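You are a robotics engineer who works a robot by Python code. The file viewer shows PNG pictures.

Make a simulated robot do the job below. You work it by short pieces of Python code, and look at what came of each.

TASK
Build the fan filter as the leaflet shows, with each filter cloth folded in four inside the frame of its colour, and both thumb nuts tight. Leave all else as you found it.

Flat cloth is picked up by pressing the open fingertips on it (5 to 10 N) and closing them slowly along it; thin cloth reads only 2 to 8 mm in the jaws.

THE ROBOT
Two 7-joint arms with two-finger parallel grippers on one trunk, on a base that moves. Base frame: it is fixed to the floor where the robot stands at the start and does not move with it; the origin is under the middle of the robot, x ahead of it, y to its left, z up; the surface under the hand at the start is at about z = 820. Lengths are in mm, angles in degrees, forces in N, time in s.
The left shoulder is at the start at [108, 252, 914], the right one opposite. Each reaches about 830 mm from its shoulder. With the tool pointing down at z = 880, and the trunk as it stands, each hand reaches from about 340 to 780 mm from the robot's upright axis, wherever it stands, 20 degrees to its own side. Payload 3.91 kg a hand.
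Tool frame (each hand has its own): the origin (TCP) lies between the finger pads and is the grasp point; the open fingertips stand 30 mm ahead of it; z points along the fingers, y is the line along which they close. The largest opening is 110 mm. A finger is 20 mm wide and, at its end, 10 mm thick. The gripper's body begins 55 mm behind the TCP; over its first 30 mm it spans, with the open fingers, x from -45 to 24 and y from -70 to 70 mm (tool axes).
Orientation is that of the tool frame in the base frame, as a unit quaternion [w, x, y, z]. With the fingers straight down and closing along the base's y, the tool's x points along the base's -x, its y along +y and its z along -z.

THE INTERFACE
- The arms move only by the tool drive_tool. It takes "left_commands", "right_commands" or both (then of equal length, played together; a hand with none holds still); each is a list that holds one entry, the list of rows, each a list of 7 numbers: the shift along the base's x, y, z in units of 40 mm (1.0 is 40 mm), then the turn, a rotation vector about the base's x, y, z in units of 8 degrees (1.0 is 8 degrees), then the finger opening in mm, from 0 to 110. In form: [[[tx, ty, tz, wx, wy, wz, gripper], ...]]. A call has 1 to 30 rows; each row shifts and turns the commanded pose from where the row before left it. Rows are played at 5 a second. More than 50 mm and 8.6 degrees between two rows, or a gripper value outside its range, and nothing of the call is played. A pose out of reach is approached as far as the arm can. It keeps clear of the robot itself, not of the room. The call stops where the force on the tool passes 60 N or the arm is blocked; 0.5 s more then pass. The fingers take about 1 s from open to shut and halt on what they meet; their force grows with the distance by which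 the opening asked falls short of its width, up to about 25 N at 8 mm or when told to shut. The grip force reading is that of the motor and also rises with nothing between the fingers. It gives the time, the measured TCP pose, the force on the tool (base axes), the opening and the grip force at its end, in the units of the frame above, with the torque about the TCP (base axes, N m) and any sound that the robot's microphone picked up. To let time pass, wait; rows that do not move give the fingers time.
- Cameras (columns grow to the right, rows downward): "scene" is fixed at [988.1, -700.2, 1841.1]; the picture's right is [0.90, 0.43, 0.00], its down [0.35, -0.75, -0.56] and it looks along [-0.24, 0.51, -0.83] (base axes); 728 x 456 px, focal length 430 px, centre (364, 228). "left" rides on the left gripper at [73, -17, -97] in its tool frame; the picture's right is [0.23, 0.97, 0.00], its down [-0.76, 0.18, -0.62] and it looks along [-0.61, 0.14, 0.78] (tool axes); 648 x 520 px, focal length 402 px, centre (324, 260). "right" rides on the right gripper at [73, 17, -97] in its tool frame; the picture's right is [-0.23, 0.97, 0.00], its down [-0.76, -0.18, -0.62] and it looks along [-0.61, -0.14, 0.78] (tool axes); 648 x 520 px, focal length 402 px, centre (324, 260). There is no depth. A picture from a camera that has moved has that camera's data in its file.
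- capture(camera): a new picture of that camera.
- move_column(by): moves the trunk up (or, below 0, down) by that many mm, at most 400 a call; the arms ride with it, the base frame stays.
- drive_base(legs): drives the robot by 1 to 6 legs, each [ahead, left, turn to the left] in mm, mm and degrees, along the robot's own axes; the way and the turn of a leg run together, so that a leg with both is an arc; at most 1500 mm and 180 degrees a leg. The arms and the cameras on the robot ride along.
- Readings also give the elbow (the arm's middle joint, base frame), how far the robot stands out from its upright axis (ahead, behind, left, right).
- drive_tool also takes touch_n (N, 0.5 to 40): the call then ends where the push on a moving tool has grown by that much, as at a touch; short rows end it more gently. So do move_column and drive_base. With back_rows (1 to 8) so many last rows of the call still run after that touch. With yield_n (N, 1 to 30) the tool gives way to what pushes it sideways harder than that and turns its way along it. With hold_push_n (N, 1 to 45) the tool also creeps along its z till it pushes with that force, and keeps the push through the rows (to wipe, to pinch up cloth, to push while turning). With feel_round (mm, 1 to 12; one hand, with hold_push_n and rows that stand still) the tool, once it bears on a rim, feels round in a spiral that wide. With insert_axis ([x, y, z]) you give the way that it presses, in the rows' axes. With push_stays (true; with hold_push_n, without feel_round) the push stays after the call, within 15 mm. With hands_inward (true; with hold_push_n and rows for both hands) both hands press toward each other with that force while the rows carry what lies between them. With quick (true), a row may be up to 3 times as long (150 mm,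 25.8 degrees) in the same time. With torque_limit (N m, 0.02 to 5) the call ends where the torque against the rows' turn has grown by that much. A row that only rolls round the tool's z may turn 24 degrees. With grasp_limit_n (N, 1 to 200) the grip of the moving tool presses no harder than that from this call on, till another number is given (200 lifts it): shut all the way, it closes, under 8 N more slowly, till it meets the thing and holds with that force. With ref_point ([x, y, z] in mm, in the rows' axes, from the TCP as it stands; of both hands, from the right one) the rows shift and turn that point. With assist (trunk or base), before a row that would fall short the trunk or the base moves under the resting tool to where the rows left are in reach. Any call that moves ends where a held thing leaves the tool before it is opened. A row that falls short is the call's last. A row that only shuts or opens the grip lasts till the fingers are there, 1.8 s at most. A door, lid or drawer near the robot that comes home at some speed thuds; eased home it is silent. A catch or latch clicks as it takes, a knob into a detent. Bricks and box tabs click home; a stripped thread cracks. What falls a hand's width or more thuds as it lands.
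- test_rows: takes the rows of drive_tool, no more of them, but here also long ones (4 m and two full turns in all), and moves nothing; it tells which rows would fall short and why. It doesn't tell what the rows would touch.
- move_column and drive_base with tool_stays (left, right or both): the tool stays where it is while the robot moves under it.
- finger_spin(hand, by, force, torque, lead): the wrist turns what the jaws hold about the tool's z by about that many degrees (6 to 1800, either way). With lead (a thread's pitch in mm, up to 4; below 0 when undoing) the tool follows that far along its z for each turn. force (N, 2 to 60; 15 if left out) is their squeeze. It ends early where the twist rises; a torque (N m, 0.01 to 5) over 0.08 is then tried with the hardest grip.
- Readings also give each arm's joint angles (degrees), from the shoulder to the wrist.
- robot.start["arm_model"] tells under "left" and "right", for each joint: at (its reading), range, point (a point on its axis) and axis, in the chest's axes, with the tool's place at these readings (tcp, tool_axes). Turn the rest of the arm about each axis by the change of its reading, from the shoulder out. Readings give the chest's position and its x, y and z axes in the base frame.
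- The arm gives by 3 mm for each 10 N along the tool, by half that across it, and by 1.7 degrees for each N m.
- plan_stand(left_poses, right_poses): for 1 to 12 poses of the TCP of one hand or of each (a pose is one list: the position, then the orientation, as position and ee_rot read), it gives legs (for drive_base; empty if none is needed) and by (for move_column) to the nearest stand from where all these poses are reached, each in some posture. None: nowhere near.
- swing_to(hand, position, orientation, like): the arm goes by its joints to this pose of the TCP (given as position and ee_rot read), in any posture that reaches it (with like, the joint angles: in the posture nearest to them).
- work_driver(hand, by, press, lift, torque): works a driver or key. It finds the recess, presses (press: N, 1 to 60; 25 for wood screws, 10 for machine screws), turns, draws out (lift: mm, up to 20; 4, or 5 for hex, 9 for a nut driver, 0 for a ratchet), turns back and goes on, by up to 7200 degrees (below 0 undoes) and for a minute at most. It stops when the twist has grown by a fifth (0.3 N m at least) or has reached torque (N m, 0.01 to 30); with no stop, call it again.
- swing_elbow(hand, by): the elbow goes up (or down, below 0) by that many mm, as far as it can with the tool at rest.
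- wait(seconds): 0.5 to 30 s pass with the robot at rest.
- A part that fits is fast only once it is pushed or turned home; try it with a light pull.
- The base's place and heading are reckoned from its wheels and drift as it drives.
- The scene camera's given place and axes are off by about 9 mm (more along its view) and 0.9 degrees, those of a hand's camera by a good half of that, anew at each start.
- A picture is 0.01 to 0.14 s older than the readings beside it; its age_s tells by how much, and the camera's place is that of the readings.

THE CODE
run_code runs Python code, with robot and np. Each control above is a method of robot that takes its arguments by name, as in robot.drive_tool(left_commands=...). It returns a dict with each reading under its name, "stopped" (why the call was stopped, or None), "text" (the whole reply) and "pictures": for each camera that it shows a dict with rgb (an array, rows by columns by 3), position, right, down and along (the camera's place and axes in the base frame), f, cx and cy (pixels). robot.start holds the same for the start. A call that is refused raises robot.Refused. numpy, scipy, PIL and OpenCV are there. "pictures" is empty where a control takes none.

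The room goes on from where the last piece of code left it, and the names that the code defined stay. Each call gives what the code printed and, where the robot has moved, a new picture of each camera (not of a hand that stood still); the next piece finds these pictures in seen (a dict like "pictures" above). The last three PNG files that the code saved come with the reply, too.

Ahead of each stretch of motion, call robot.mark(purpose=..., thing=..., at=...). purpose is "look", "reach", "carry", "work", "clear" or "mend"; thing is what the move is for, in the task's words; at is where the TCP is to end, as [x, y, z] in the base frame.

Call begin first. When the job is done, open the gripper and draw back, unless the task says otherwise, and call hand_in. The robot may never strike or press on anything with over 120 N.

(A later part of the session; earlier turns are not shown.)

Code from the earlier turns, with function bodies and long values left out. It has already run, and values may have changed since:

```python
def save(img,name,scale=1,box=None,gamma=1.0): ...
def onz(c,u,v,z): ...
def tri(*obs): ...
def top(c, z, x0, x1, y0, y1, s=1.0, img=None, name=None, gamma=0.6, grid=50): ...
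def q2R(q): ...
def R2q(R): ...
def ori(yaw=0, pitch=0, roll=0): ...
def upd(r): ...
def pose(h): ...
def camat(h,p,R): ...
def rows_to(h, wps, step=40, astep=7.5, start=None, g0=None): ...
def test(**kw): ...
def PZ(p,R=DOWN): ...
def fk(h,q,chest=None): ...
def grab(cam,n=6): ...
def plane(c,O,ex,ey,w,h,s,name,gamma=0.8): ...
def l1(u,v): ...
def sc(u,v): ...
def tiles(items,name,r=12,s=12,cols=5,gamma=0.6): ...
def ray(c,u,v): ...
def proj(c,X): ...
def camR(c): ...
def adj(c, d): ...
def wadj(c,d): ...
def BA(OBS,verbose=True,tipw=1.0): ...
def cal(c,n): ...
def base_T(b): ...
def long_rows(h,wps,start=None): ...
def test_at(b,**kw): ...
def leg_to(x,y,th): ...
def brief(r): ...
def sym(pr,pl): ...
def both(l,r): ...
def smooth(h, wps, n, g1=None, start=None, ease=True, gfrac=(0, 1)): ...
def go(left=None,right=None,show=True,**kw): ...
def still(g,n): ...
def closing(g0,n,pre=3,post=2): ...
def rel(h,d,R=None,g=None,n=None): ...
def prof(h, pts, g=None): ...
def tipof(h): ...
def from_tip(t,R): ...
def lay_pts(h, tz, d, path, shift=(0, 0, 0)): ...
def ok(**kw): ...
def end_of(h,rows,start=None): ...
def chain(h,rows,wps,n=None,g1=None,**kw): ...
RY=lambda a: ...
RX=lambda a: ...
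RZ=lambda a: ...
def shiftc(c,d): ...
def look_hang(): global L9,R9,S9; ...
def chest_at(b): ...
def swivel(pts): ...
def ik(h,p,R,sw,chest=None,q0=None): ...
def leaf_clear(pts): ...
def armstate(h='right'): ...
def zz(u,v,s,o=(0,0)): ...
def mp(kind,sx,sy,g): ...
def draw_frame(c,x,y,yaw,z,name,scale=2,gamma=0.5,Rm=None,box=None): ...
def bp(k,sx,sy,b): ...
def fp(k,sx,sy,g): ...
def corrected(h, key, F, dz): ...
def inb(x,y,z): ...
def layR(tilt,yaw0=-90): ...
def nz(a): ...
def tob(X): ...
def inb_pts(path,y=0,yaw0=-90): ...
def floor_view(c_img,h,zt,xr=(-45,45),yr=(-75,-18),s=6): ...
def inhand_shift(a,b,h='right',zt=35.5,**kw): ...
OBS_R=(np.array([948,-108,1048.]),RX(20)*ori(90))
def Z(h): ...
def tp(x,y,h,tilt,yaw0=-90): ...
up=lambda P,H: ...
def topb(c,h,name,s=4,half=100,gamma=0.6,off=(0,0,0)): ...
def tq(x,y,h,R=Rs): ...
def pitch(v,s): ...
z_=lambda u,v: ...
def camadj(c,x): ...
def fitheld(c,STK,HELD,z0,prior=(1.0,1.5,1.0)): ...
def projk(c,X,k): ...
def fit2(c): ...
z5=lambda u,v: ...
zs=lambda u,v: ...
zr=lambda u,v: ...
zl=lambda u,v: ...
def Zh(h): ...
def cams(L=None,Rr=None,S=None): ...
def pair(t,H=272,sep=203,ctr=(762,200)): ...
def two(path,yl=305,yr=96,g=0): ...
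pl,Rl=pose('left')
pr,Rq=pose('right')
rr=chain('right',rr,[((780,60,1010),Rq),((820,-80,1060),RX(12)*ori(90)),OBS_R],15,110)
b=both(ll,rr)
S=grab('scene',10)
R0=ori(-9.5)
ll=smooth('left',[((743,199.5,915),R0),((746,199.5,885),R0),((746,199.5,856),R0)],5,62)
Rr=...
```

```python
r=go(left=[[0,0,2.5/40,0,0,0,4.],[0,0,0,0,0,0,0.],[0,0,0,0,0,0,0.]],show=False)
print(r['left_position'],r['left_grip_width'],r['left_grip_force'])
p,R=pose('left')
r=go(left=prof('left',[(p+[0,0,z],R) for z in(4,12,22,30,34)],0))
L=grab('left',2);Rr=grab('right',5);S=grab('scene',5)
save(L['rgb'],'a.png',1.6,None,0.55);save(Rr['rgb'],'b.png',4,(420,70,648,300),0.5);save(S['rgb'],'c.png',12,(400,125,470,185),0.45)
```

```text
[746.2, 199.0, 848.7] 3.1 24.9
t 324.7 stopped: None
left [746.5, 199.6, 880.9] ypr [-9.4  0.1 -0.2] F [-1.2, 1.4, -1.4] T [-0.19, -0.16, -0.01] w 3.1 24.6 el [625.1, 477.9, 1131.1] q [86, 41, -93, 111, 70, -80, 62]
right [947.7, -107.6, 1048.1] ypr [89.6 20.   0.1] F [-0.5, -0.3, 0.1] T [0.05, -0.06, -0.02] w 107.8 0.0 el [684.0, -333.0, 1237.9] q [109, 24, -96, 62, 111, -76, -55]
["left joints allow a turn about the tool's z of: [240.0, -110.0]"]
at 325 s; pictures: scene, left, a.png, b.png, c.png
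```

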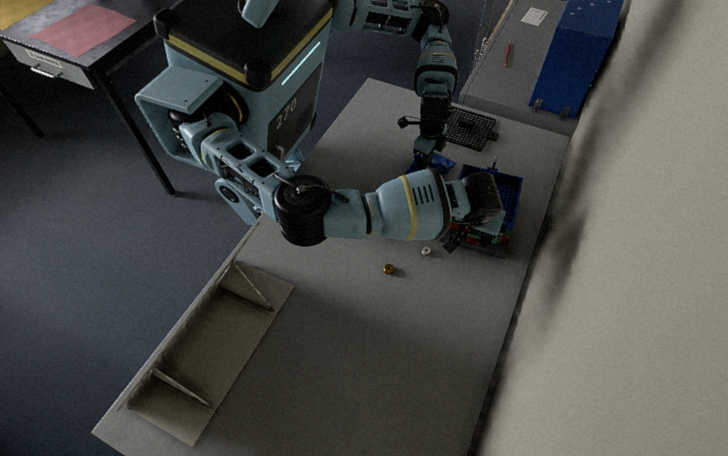

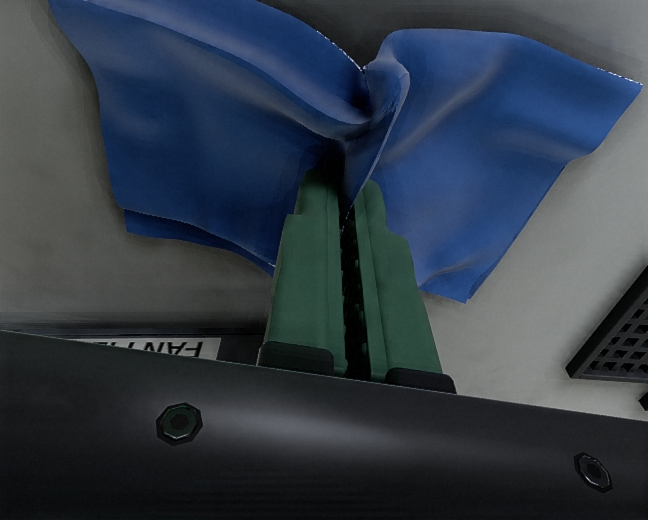

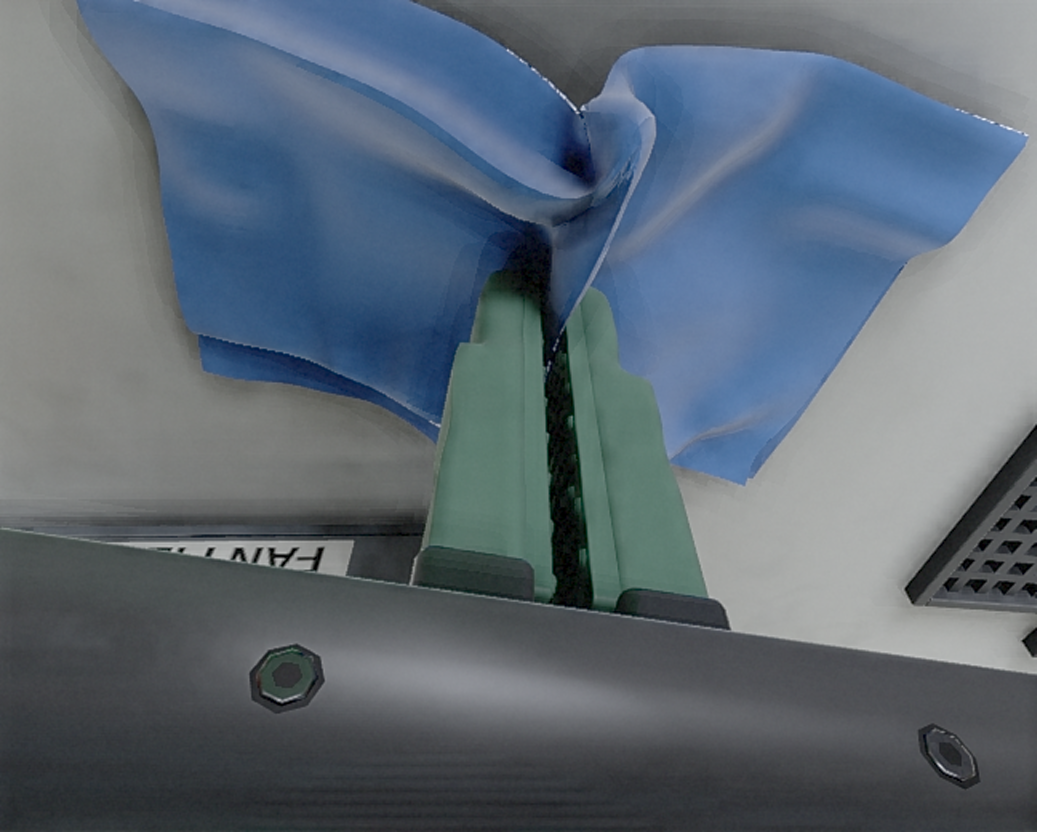

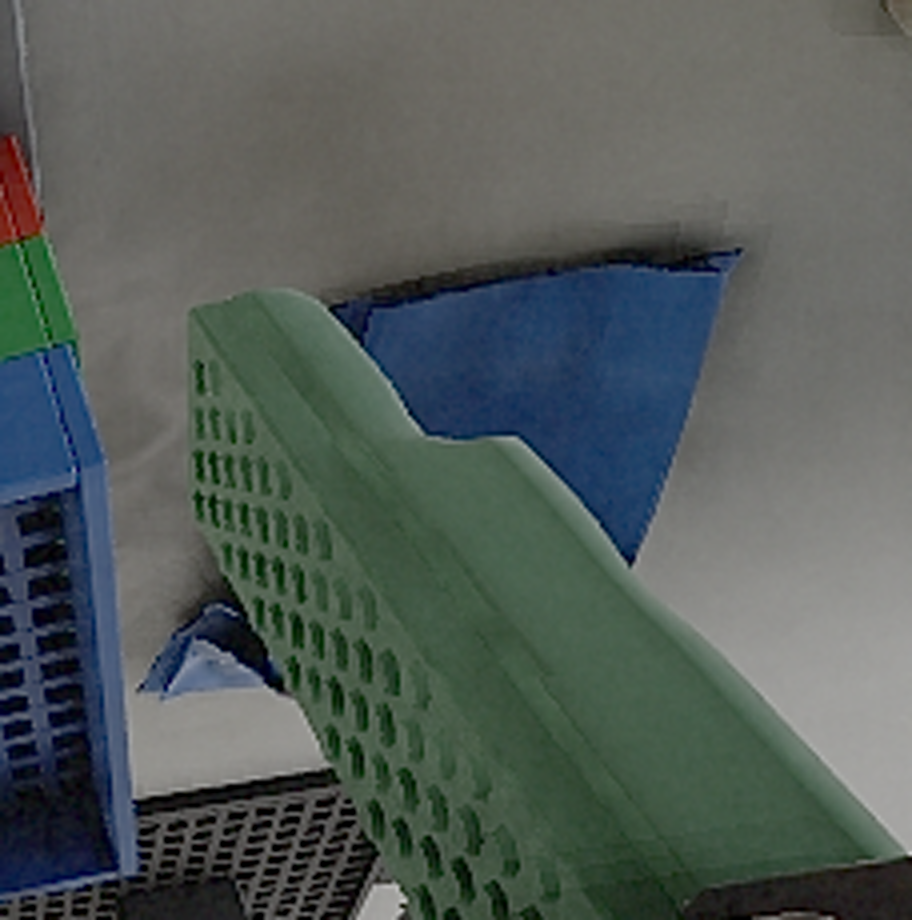

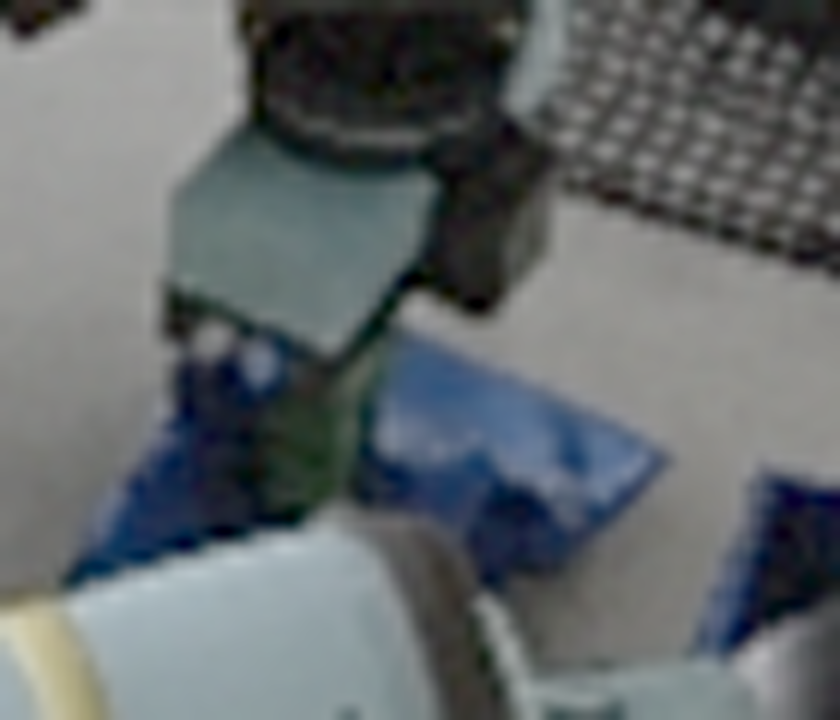

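```python
p,R=pose('left')
ll=prof('left',[(p+[0,0,z],R) for z in (8,24,46,70,92,108,116)],0)
robot.mark(purpose='work',thing='blue filter cloth (second fold)',at=list(map(float,p+[0,0,116])))
r=go(left=ll)
L=grab('left',1);Rr=grab('right',2);S=grab('scene',3)
save(L['rgb'],'a.png',1.6,None,0.55);save(Rr['rgb'],'b.png',4,(420,120,648,330),0.5);save(S['rgb'],'c.png',11,(390,105,470,185),0.45)
```

```text
t 326.5 stopped: None
left [746.2, 199.4, 996.5] ypr [-9.4  0.1 -0.2] F [-1.2, 1.4, -1.0] T [-0.18, -0.16, 0.0] w 3.1 25.2 el [632.0, 487.1, 1182.9] q [96, 43, -86, 117, 83, -91, 64]
right [947.7, -107.5, 1047.8] ypr [89.6 20.   0.1] F [-0.7, -0.2, 0.2] T [0.02, -0.09, -0.04] w 107.8 0.0 el [684.0, -333.0, 1237.1] q [109, 24, -96, 62, 111, -76, -55]
["left joints allow a turn about the tool's z of: [230.0, -110.0]"]
at 328 s; pictures: scene, left, a.png, b.png, c.png
```

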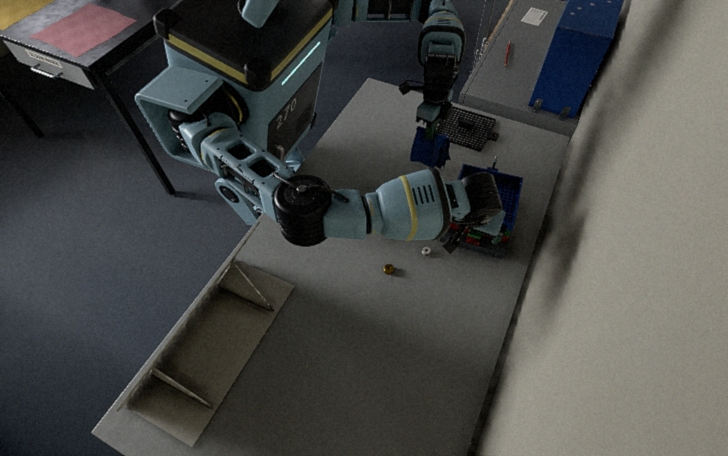

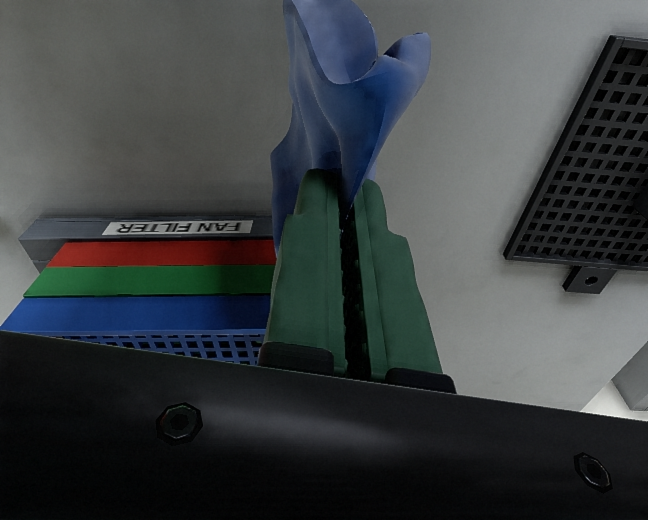

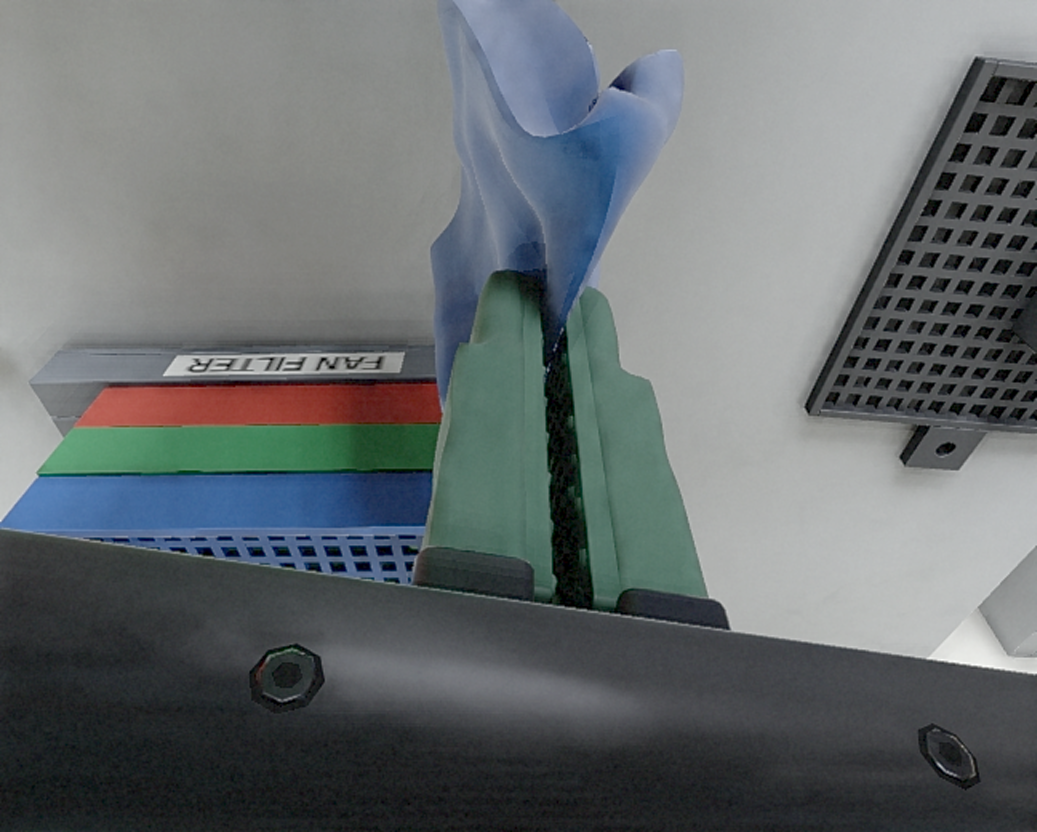

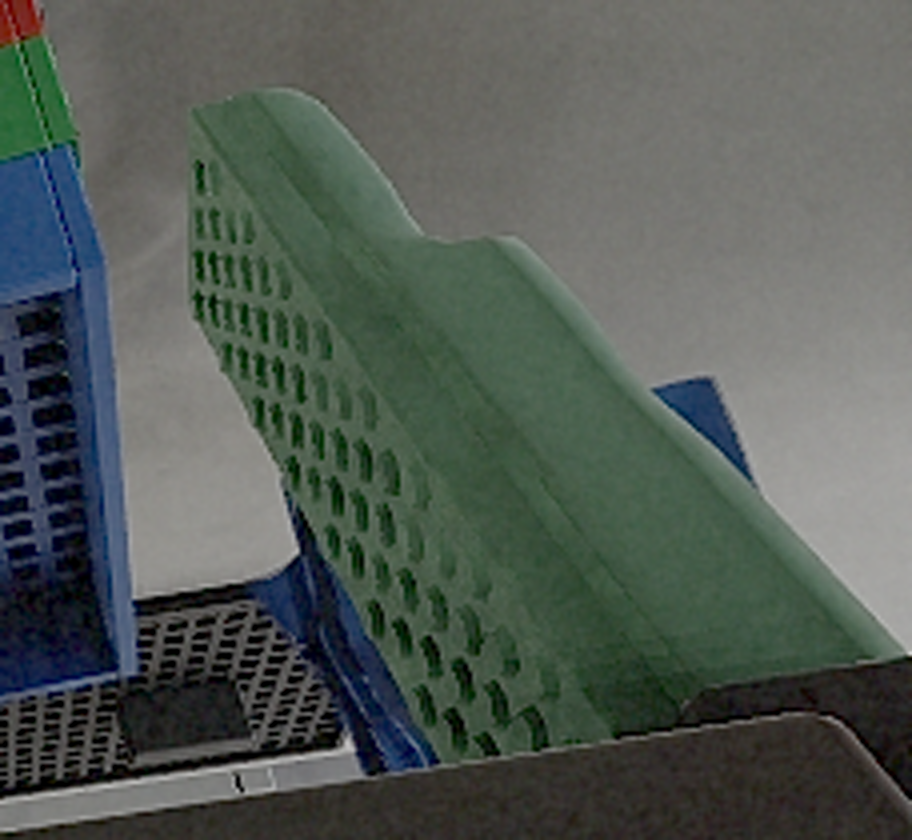

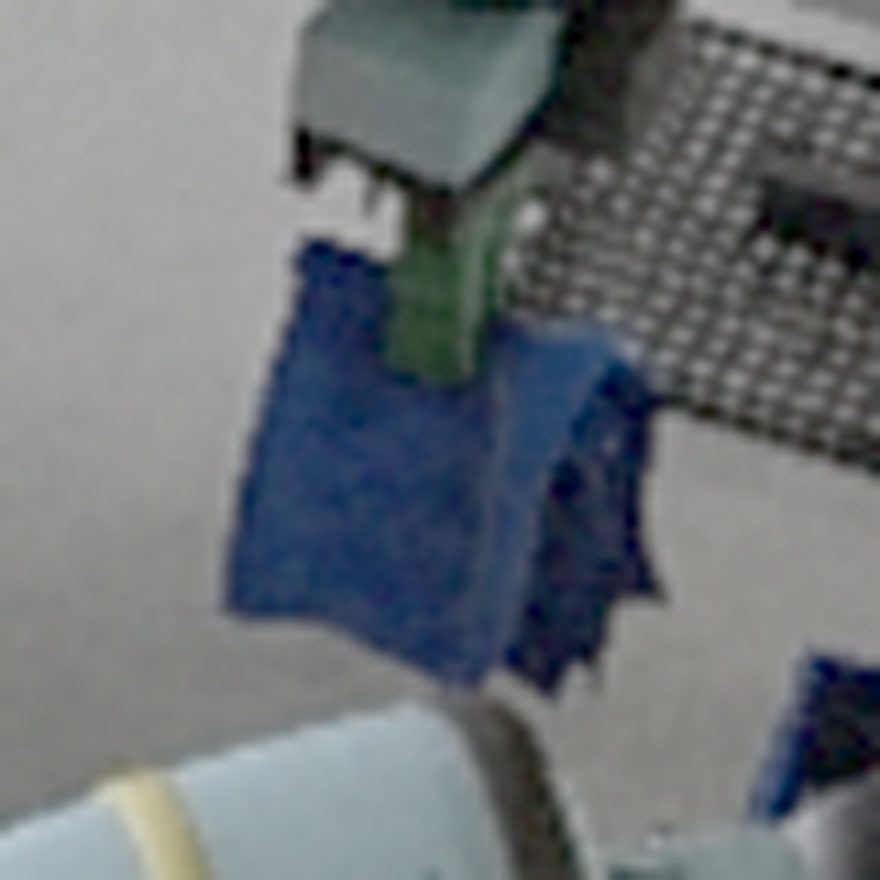

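```python
HB=55.2
ll=smooth('left',[tp(-195,55,200,0,-62),tp(-165,0,215,0,-92),tp(-120,0,215,3,-90),tp(-60,0,210,8),tp(45,0,146+HB,14)],18,0)
LAYB=[(62,148,18,0),(85,146,23,0),(104,136,27,0),(110,119,28,0),(103,109,28,0),(87,105,28,0),(67,97,28,0),(45,86,28,0),(23,72,28,0),(2,56,28,0),(-15,41,28,0),(-27,30,28,0),(-34,23,28,0),(-36,21,28,0)]
ext=rows_to('left',[(*w,1) for w in inb_pts(up(LAYB[:6],HB))],start=end_of('left',ll),g0=0)
for i in range(1,len(ll)+1,2):
    p,R=end_of('left',ll[:i]);t=p+R.apply([0,0,30]);print(np.round(tob(t)),np.round((R*ori(0).inv()).as_euler('ZYX',degrees=True))[0],end=';')
if ok(left=ll+ext):
    robot.mark(purpose='carry',thing='blue filter cloth',at=list(map(float,tp(45,0,146+HB,14)[0])))
    r=go(left=ll)
    L=grab('left',1);Rr=grab('right',2);S=grab('scene',3)
    save(Rr['rgb'],'a.png',2.5,(150,30,520,390),0.5);save(S['rgb'],'b.png',8,(460,120,560,230),0.5)
    save(L['rgb'],'c.png',1.4,None,0.6)
```

```text
[-192.  113.  129.] -13.0;[-191.   97.  147.] -25.0;[-189.   80.  163.] -37.0;[-183.   62.  178.] -49.0;[-173.   43.  192.] -61.0;[-154.   23.  203.] -73.0;[-102.    4.  211.] -83.0;[-30.   0. 207.] -85.0;[ 32.   0. 202.] -85.0;t 332.3 stopped: None
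left [985.1, 103.2, 1073.4] ypr [-84.8  -0.1  13.7] F [-0.4, 0.2, -0.1] T [-0.02, -0.01, 0.02] w 3.1 25.1 el [704.9, 297.1, 1236.1] q [108, 8, -86, 53, 78, -86, -39]
right [947.6, -107.6, 1048.1] ypr [89.6 20.   0.1] F [-0.5, -0.2, -0.2] T [0.04, -0.06, -0.02] w 107.8 0.0 el [684.1, -333.9, 1237.0] q [109, 25, -96, 62, 111, -76, -55]
["left joints allow a turn about the tool's z of: [130.0, -210.0]"]
at 334 s; pictures: scene, left, a.png, b.png, c.png
```

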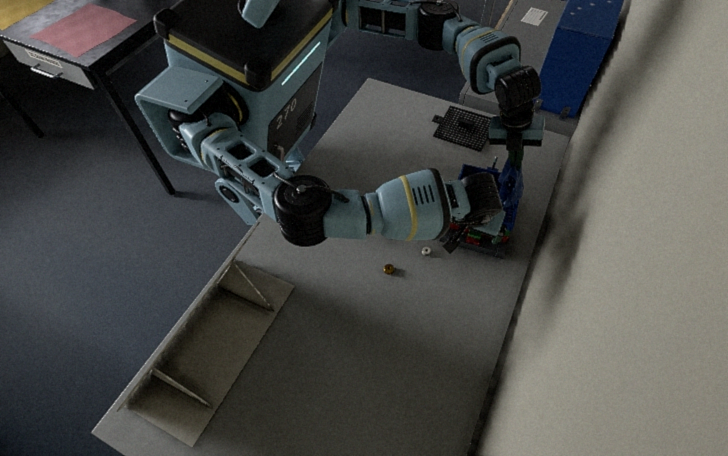

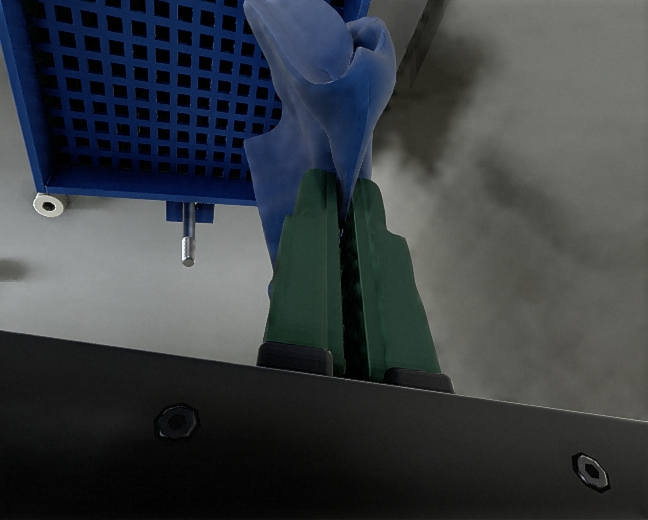

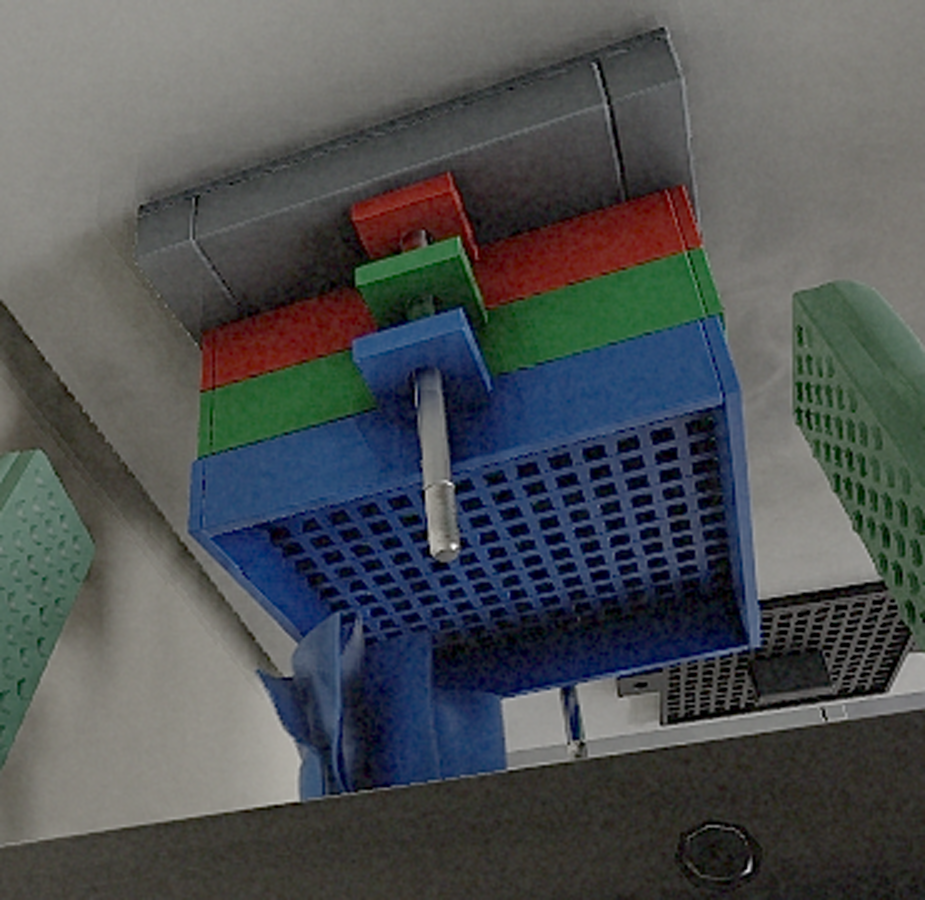

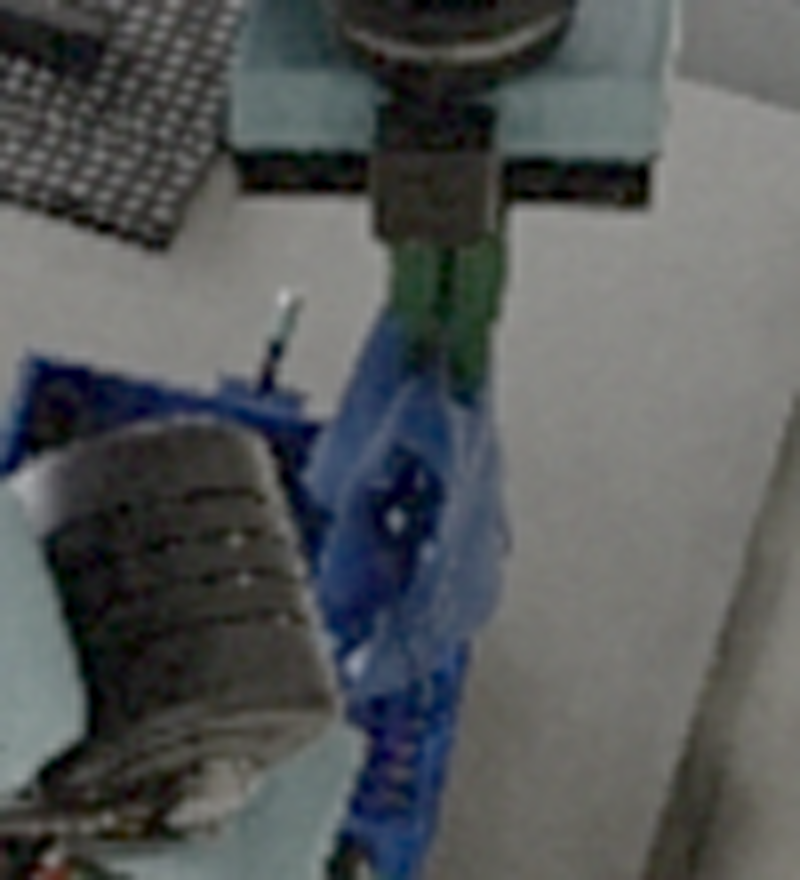

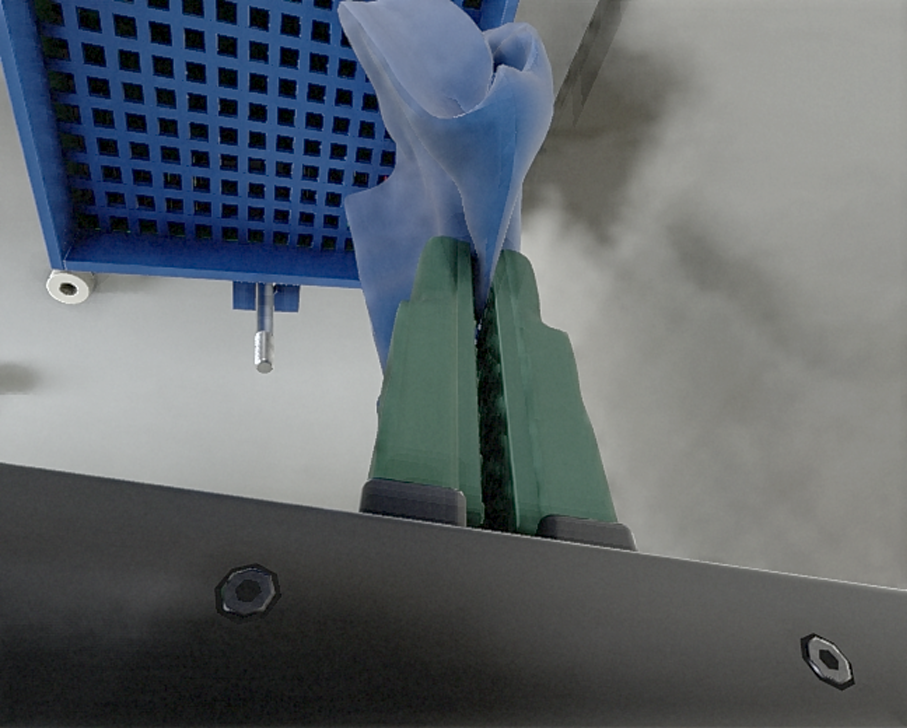

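```python
LAYB=[(62,148,18,0),(85,147,23,0),(106,138,27,0),(116,123,28,0),(114,111,28,0),(103,105,28,0),(87,101,28,0),(67,94,28,0),(45,84,28,0),(23,71,28,0),(2,56,28,0),(-15,41,28,0),(-27,30,28,0),(-33,23,28,0),(-35,21,28,0)]
ll=prof('left',inb_pts(up(LAYB,HB)))
if ok(left=ll):
    robot.mark(purpose='work',thing='blue filter cloth (lay it folded in the blue frame)',at=list(map(float,end_of('left',ll)[0])))
    r=go(left=ll)
    L=grab('left',2);Rr=grab('right',3);S=grab('scene',4)
    save(Rr['rgb'],'a.png',3.5,(210,150,480,340),0.5);topb(cal(L,'left'),HB+8,'b.png')
    save(L['rgb'],'c.png',1.5,None,0.55)
```

```text
t 337.2 stopped: None
left [898.3, 95.1, 945.0] ypr [-85.1  -0.   28.1] F [-1.0, 0.8, -0.2] T [-0.1, -0.1, -0.05] w 3.1 24.9 el [691.0, 366.1, 1174.1] q [98, 20, -98, 91, 54, -75, -6]
right [947.7, -107.5, 1048.0] ypr [89.6 20.   0.1] F [-0.3, -0.5, 0.0] T [0.08, -0.05, -0.01] w 107.8 0.1 el [684.1, -333.9, 1237.0] q [109, 25, -96, 62, 111, -76, -55]
["left joints allow a turn about the tool's z of: [180.0, -230.0]"]
at 337 s; pictures: scene, left, a.png, b.png, c.png
```

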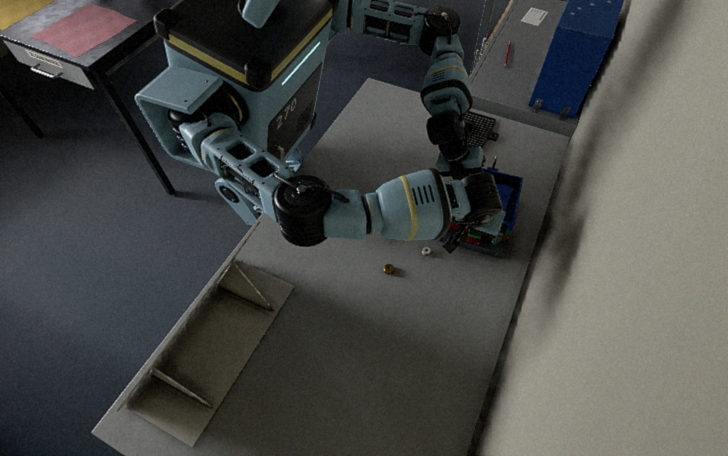

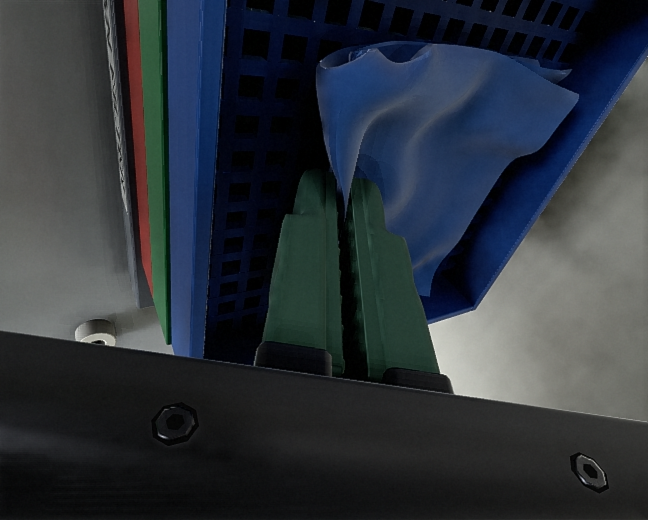

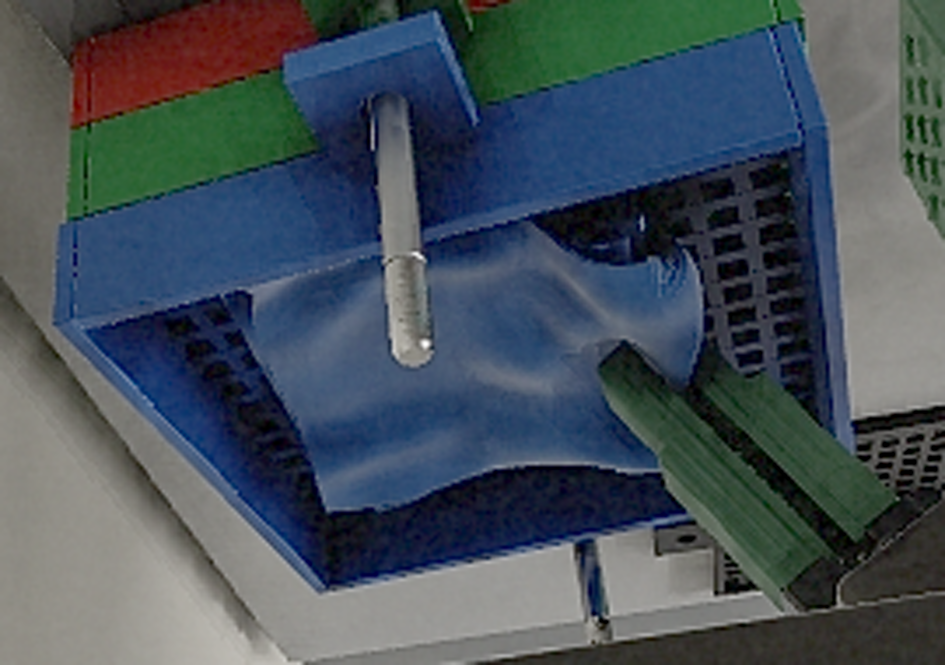

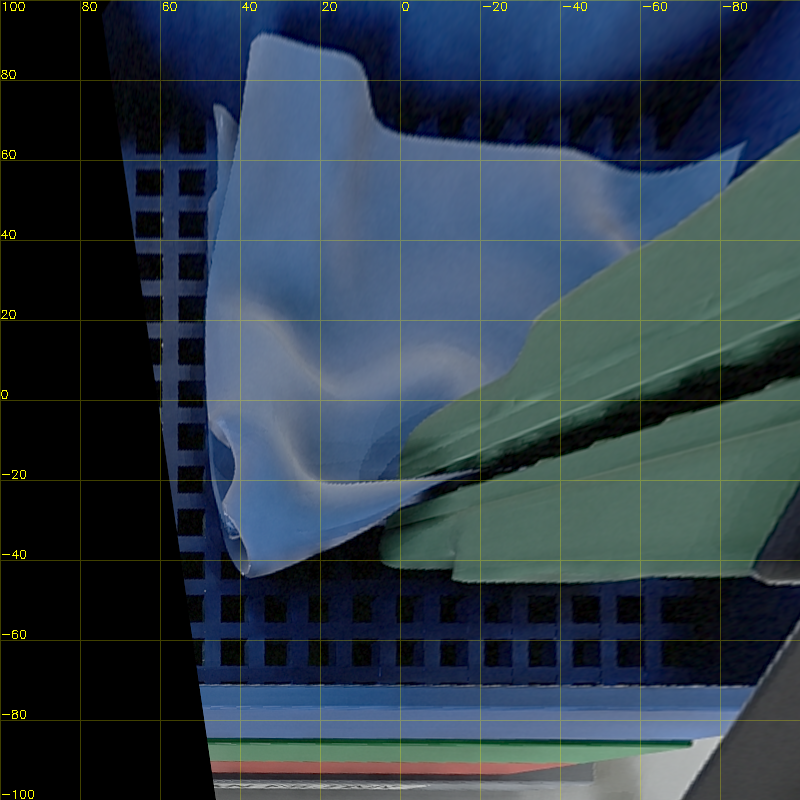

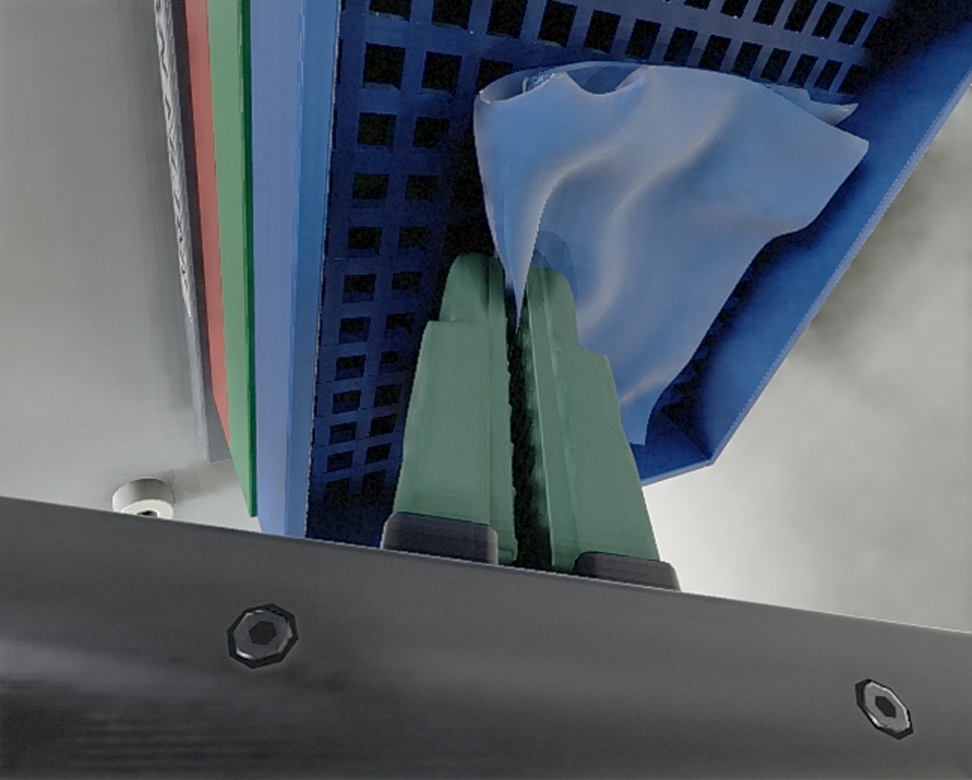

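```python
RELB=[(-39,19,27,0),(-40,18,25,8),(-41,17,19,13),(-45,15,12,13),(-49,13,5,13),(-51,16,0,13),(-51,34,0,16),(-47,65,0,24)]
ll=prof('left',inb_pts(up(RELB,HB)))
ll=chain('left',ll,[(from_tip(inb(-35,12,150),layR(0)),layR(0)),(from_tip(inb(-15,55,168),layR(0)),layR(0))],4,60)
if ok(left=ll):
    robot.mark(purpose='clear',thing='blue filter cloth',at=list(map(float,end_of('left',ll)[0])))
    r=go(left=ll)
    L=grab('left',3);Rr=grab('right',5);S=grab('scene',4);L35,R35=L,Rr
    save(Rr['rgb'],'a.png',3.5,(210,150,480,340),0.5);topb(cal(L,'left'),HB+8,'b.png',gamma=0.5);topb(cal(Rr,'right'),HB+8,'c.png',off=(4,0,5),gamma=0.5)
```

```text
t 340.0 stopped: None
left [927.9, 152.3, 1041.6] ypr [-85.2   0.2  -0. ] F [0.2, -0.2, 0.2] T [0.03, 0.03, 0.0] w 60.1 0.0 el [697.0, 357.1, 1218.1] q [105, 18, -86, 65, 88, -93, -38]
right [947.6, -108.0, 1047.7] ypr [89.6 20.   0.1] F [-0.9, -0.6, 0.0] T [0.08, -0.11, -0.03] w 107.8 0.0 el [684.1, -333.9, 1237.0] q [109, 25, -96, 62, 111, -76, -55]
["left joints allow a turn about the tool's z of: [130.0, -210.0]"]
at 340 s; pictures: scene, left, a.png, b.png, c.png
```

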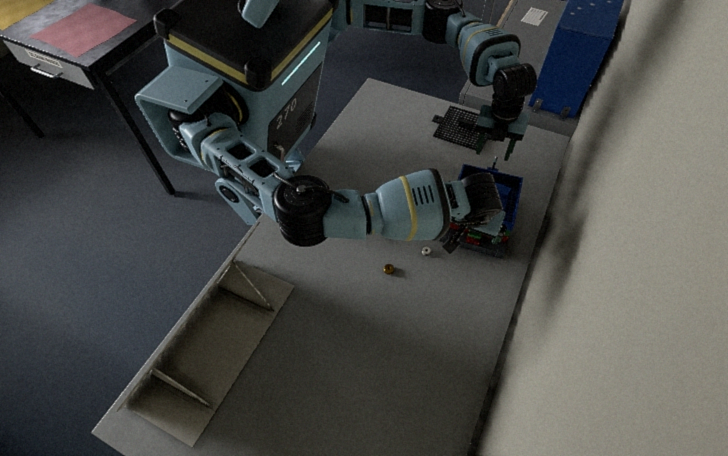

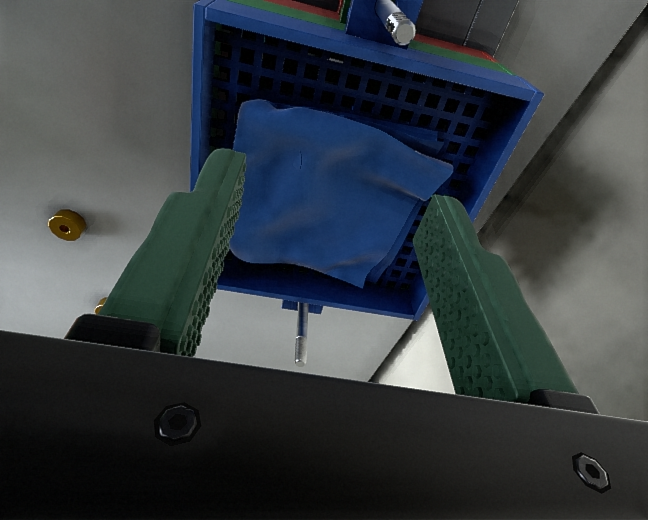

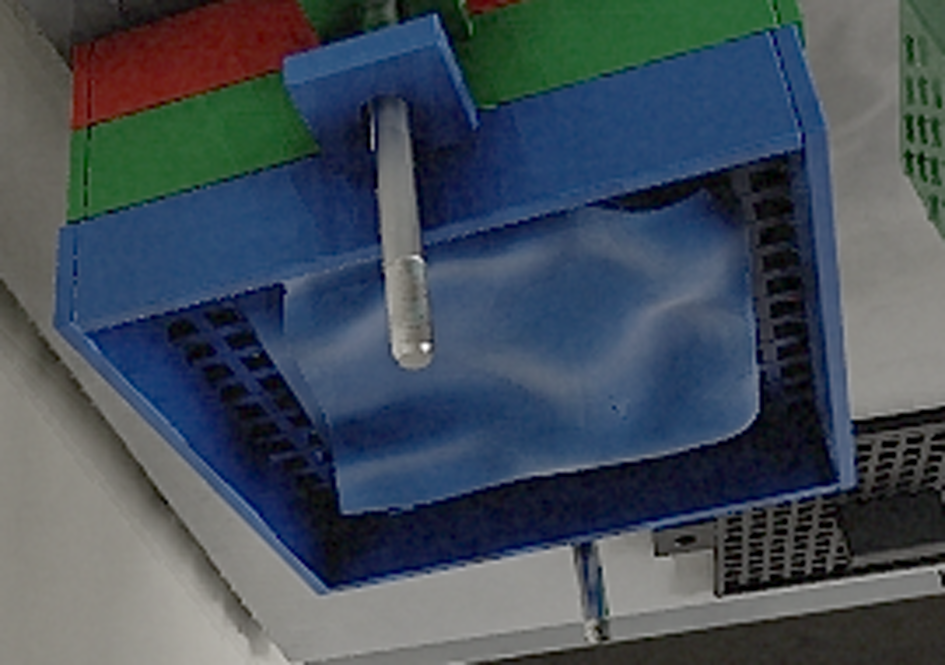

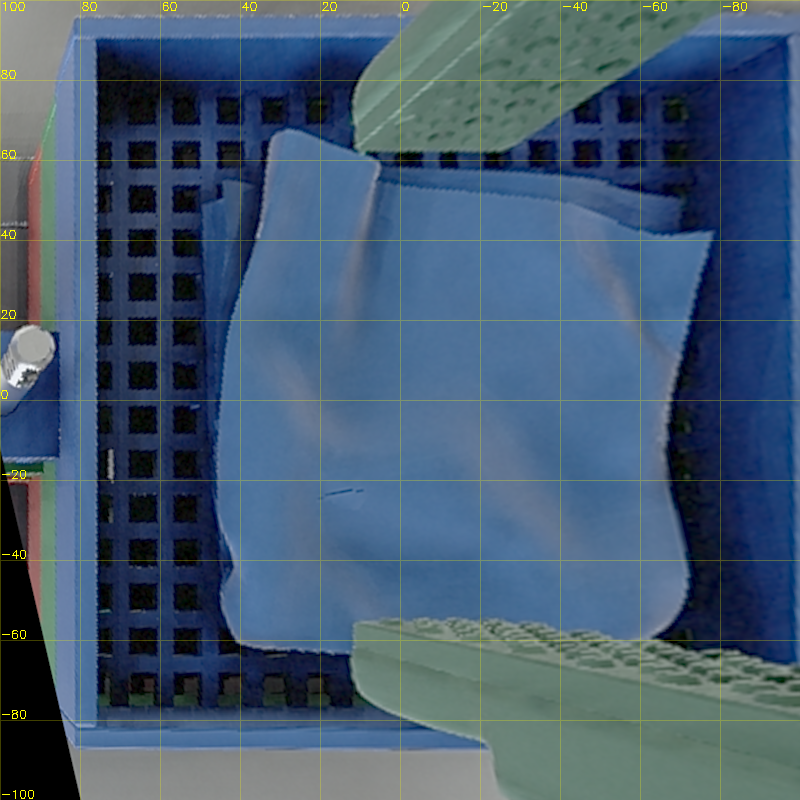

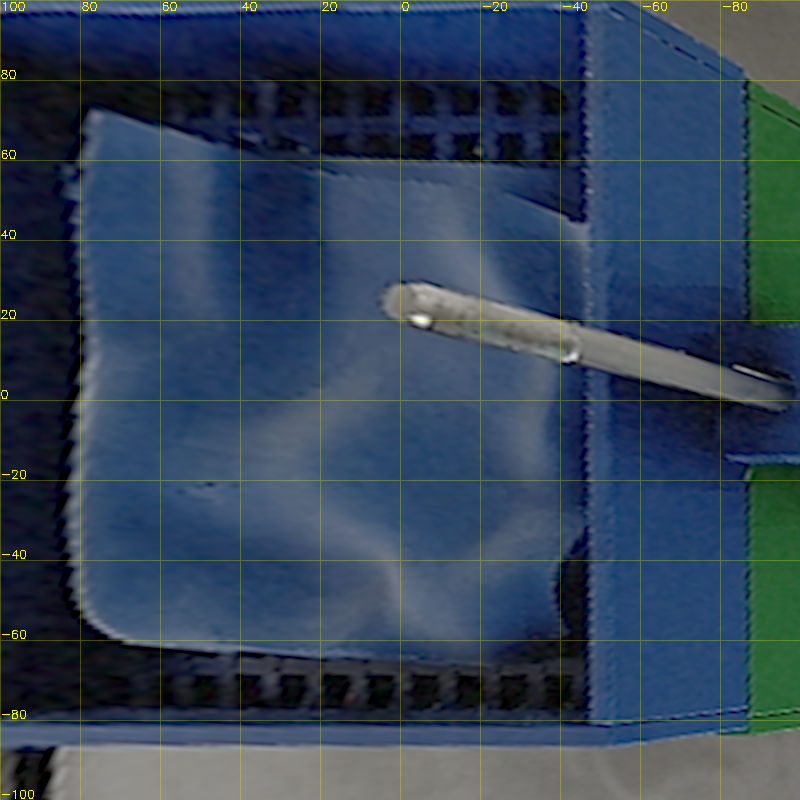

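```python
Rg=ori(-1.3)
ll=smooth('left',[((880,260,1050),ori(-65)),((790,420,1010),ori(-8)),((783,438,945),Rg)],16,45)
print(max(np.linalg.norm(x[3:6])*8 for x in ll))
if ok(left=ll):
    robot.mark(purpose='reach',thing='grille',at=[798,438.5,858])
    r=go(left=ll)
    L=grab('left',4);L36=L;S=grab('scene',5)
    save(L['rgb'],'a.png',1.8,None,0.5);top(cal(L,'left'),822,700,930,335,540,4,None,'b.png',0.5,20)
```

```text
5.75933862419948
t 343.5 stopped: None
left [782.5, 438.3, 944.2] ypr [-1.1 -0.1  0.1] F [-1.9, 1.7, -0.8] T [-0.24, -0.24, 0.01] w 45.0 0.2 el [516.0, 582.0, 1190.1] q [93, 69, -89, 102, 83, -80, 33]
right [947.5, -108.1, 1047.8] ypr [89.5 20.   0.1] F [-0.5, -0.2, 0.0] T [0.04, -0.06, -0.01] w 107.8 0.0 el [684.1, -333.9, 1237.0] q [109, 25, -96, 62, 111, -76, -55]
["left joints allow a turn about the tool's z of: [200.0, -140.0]"]
at 343 s; pictures: scene, left, a.png, b.png
```

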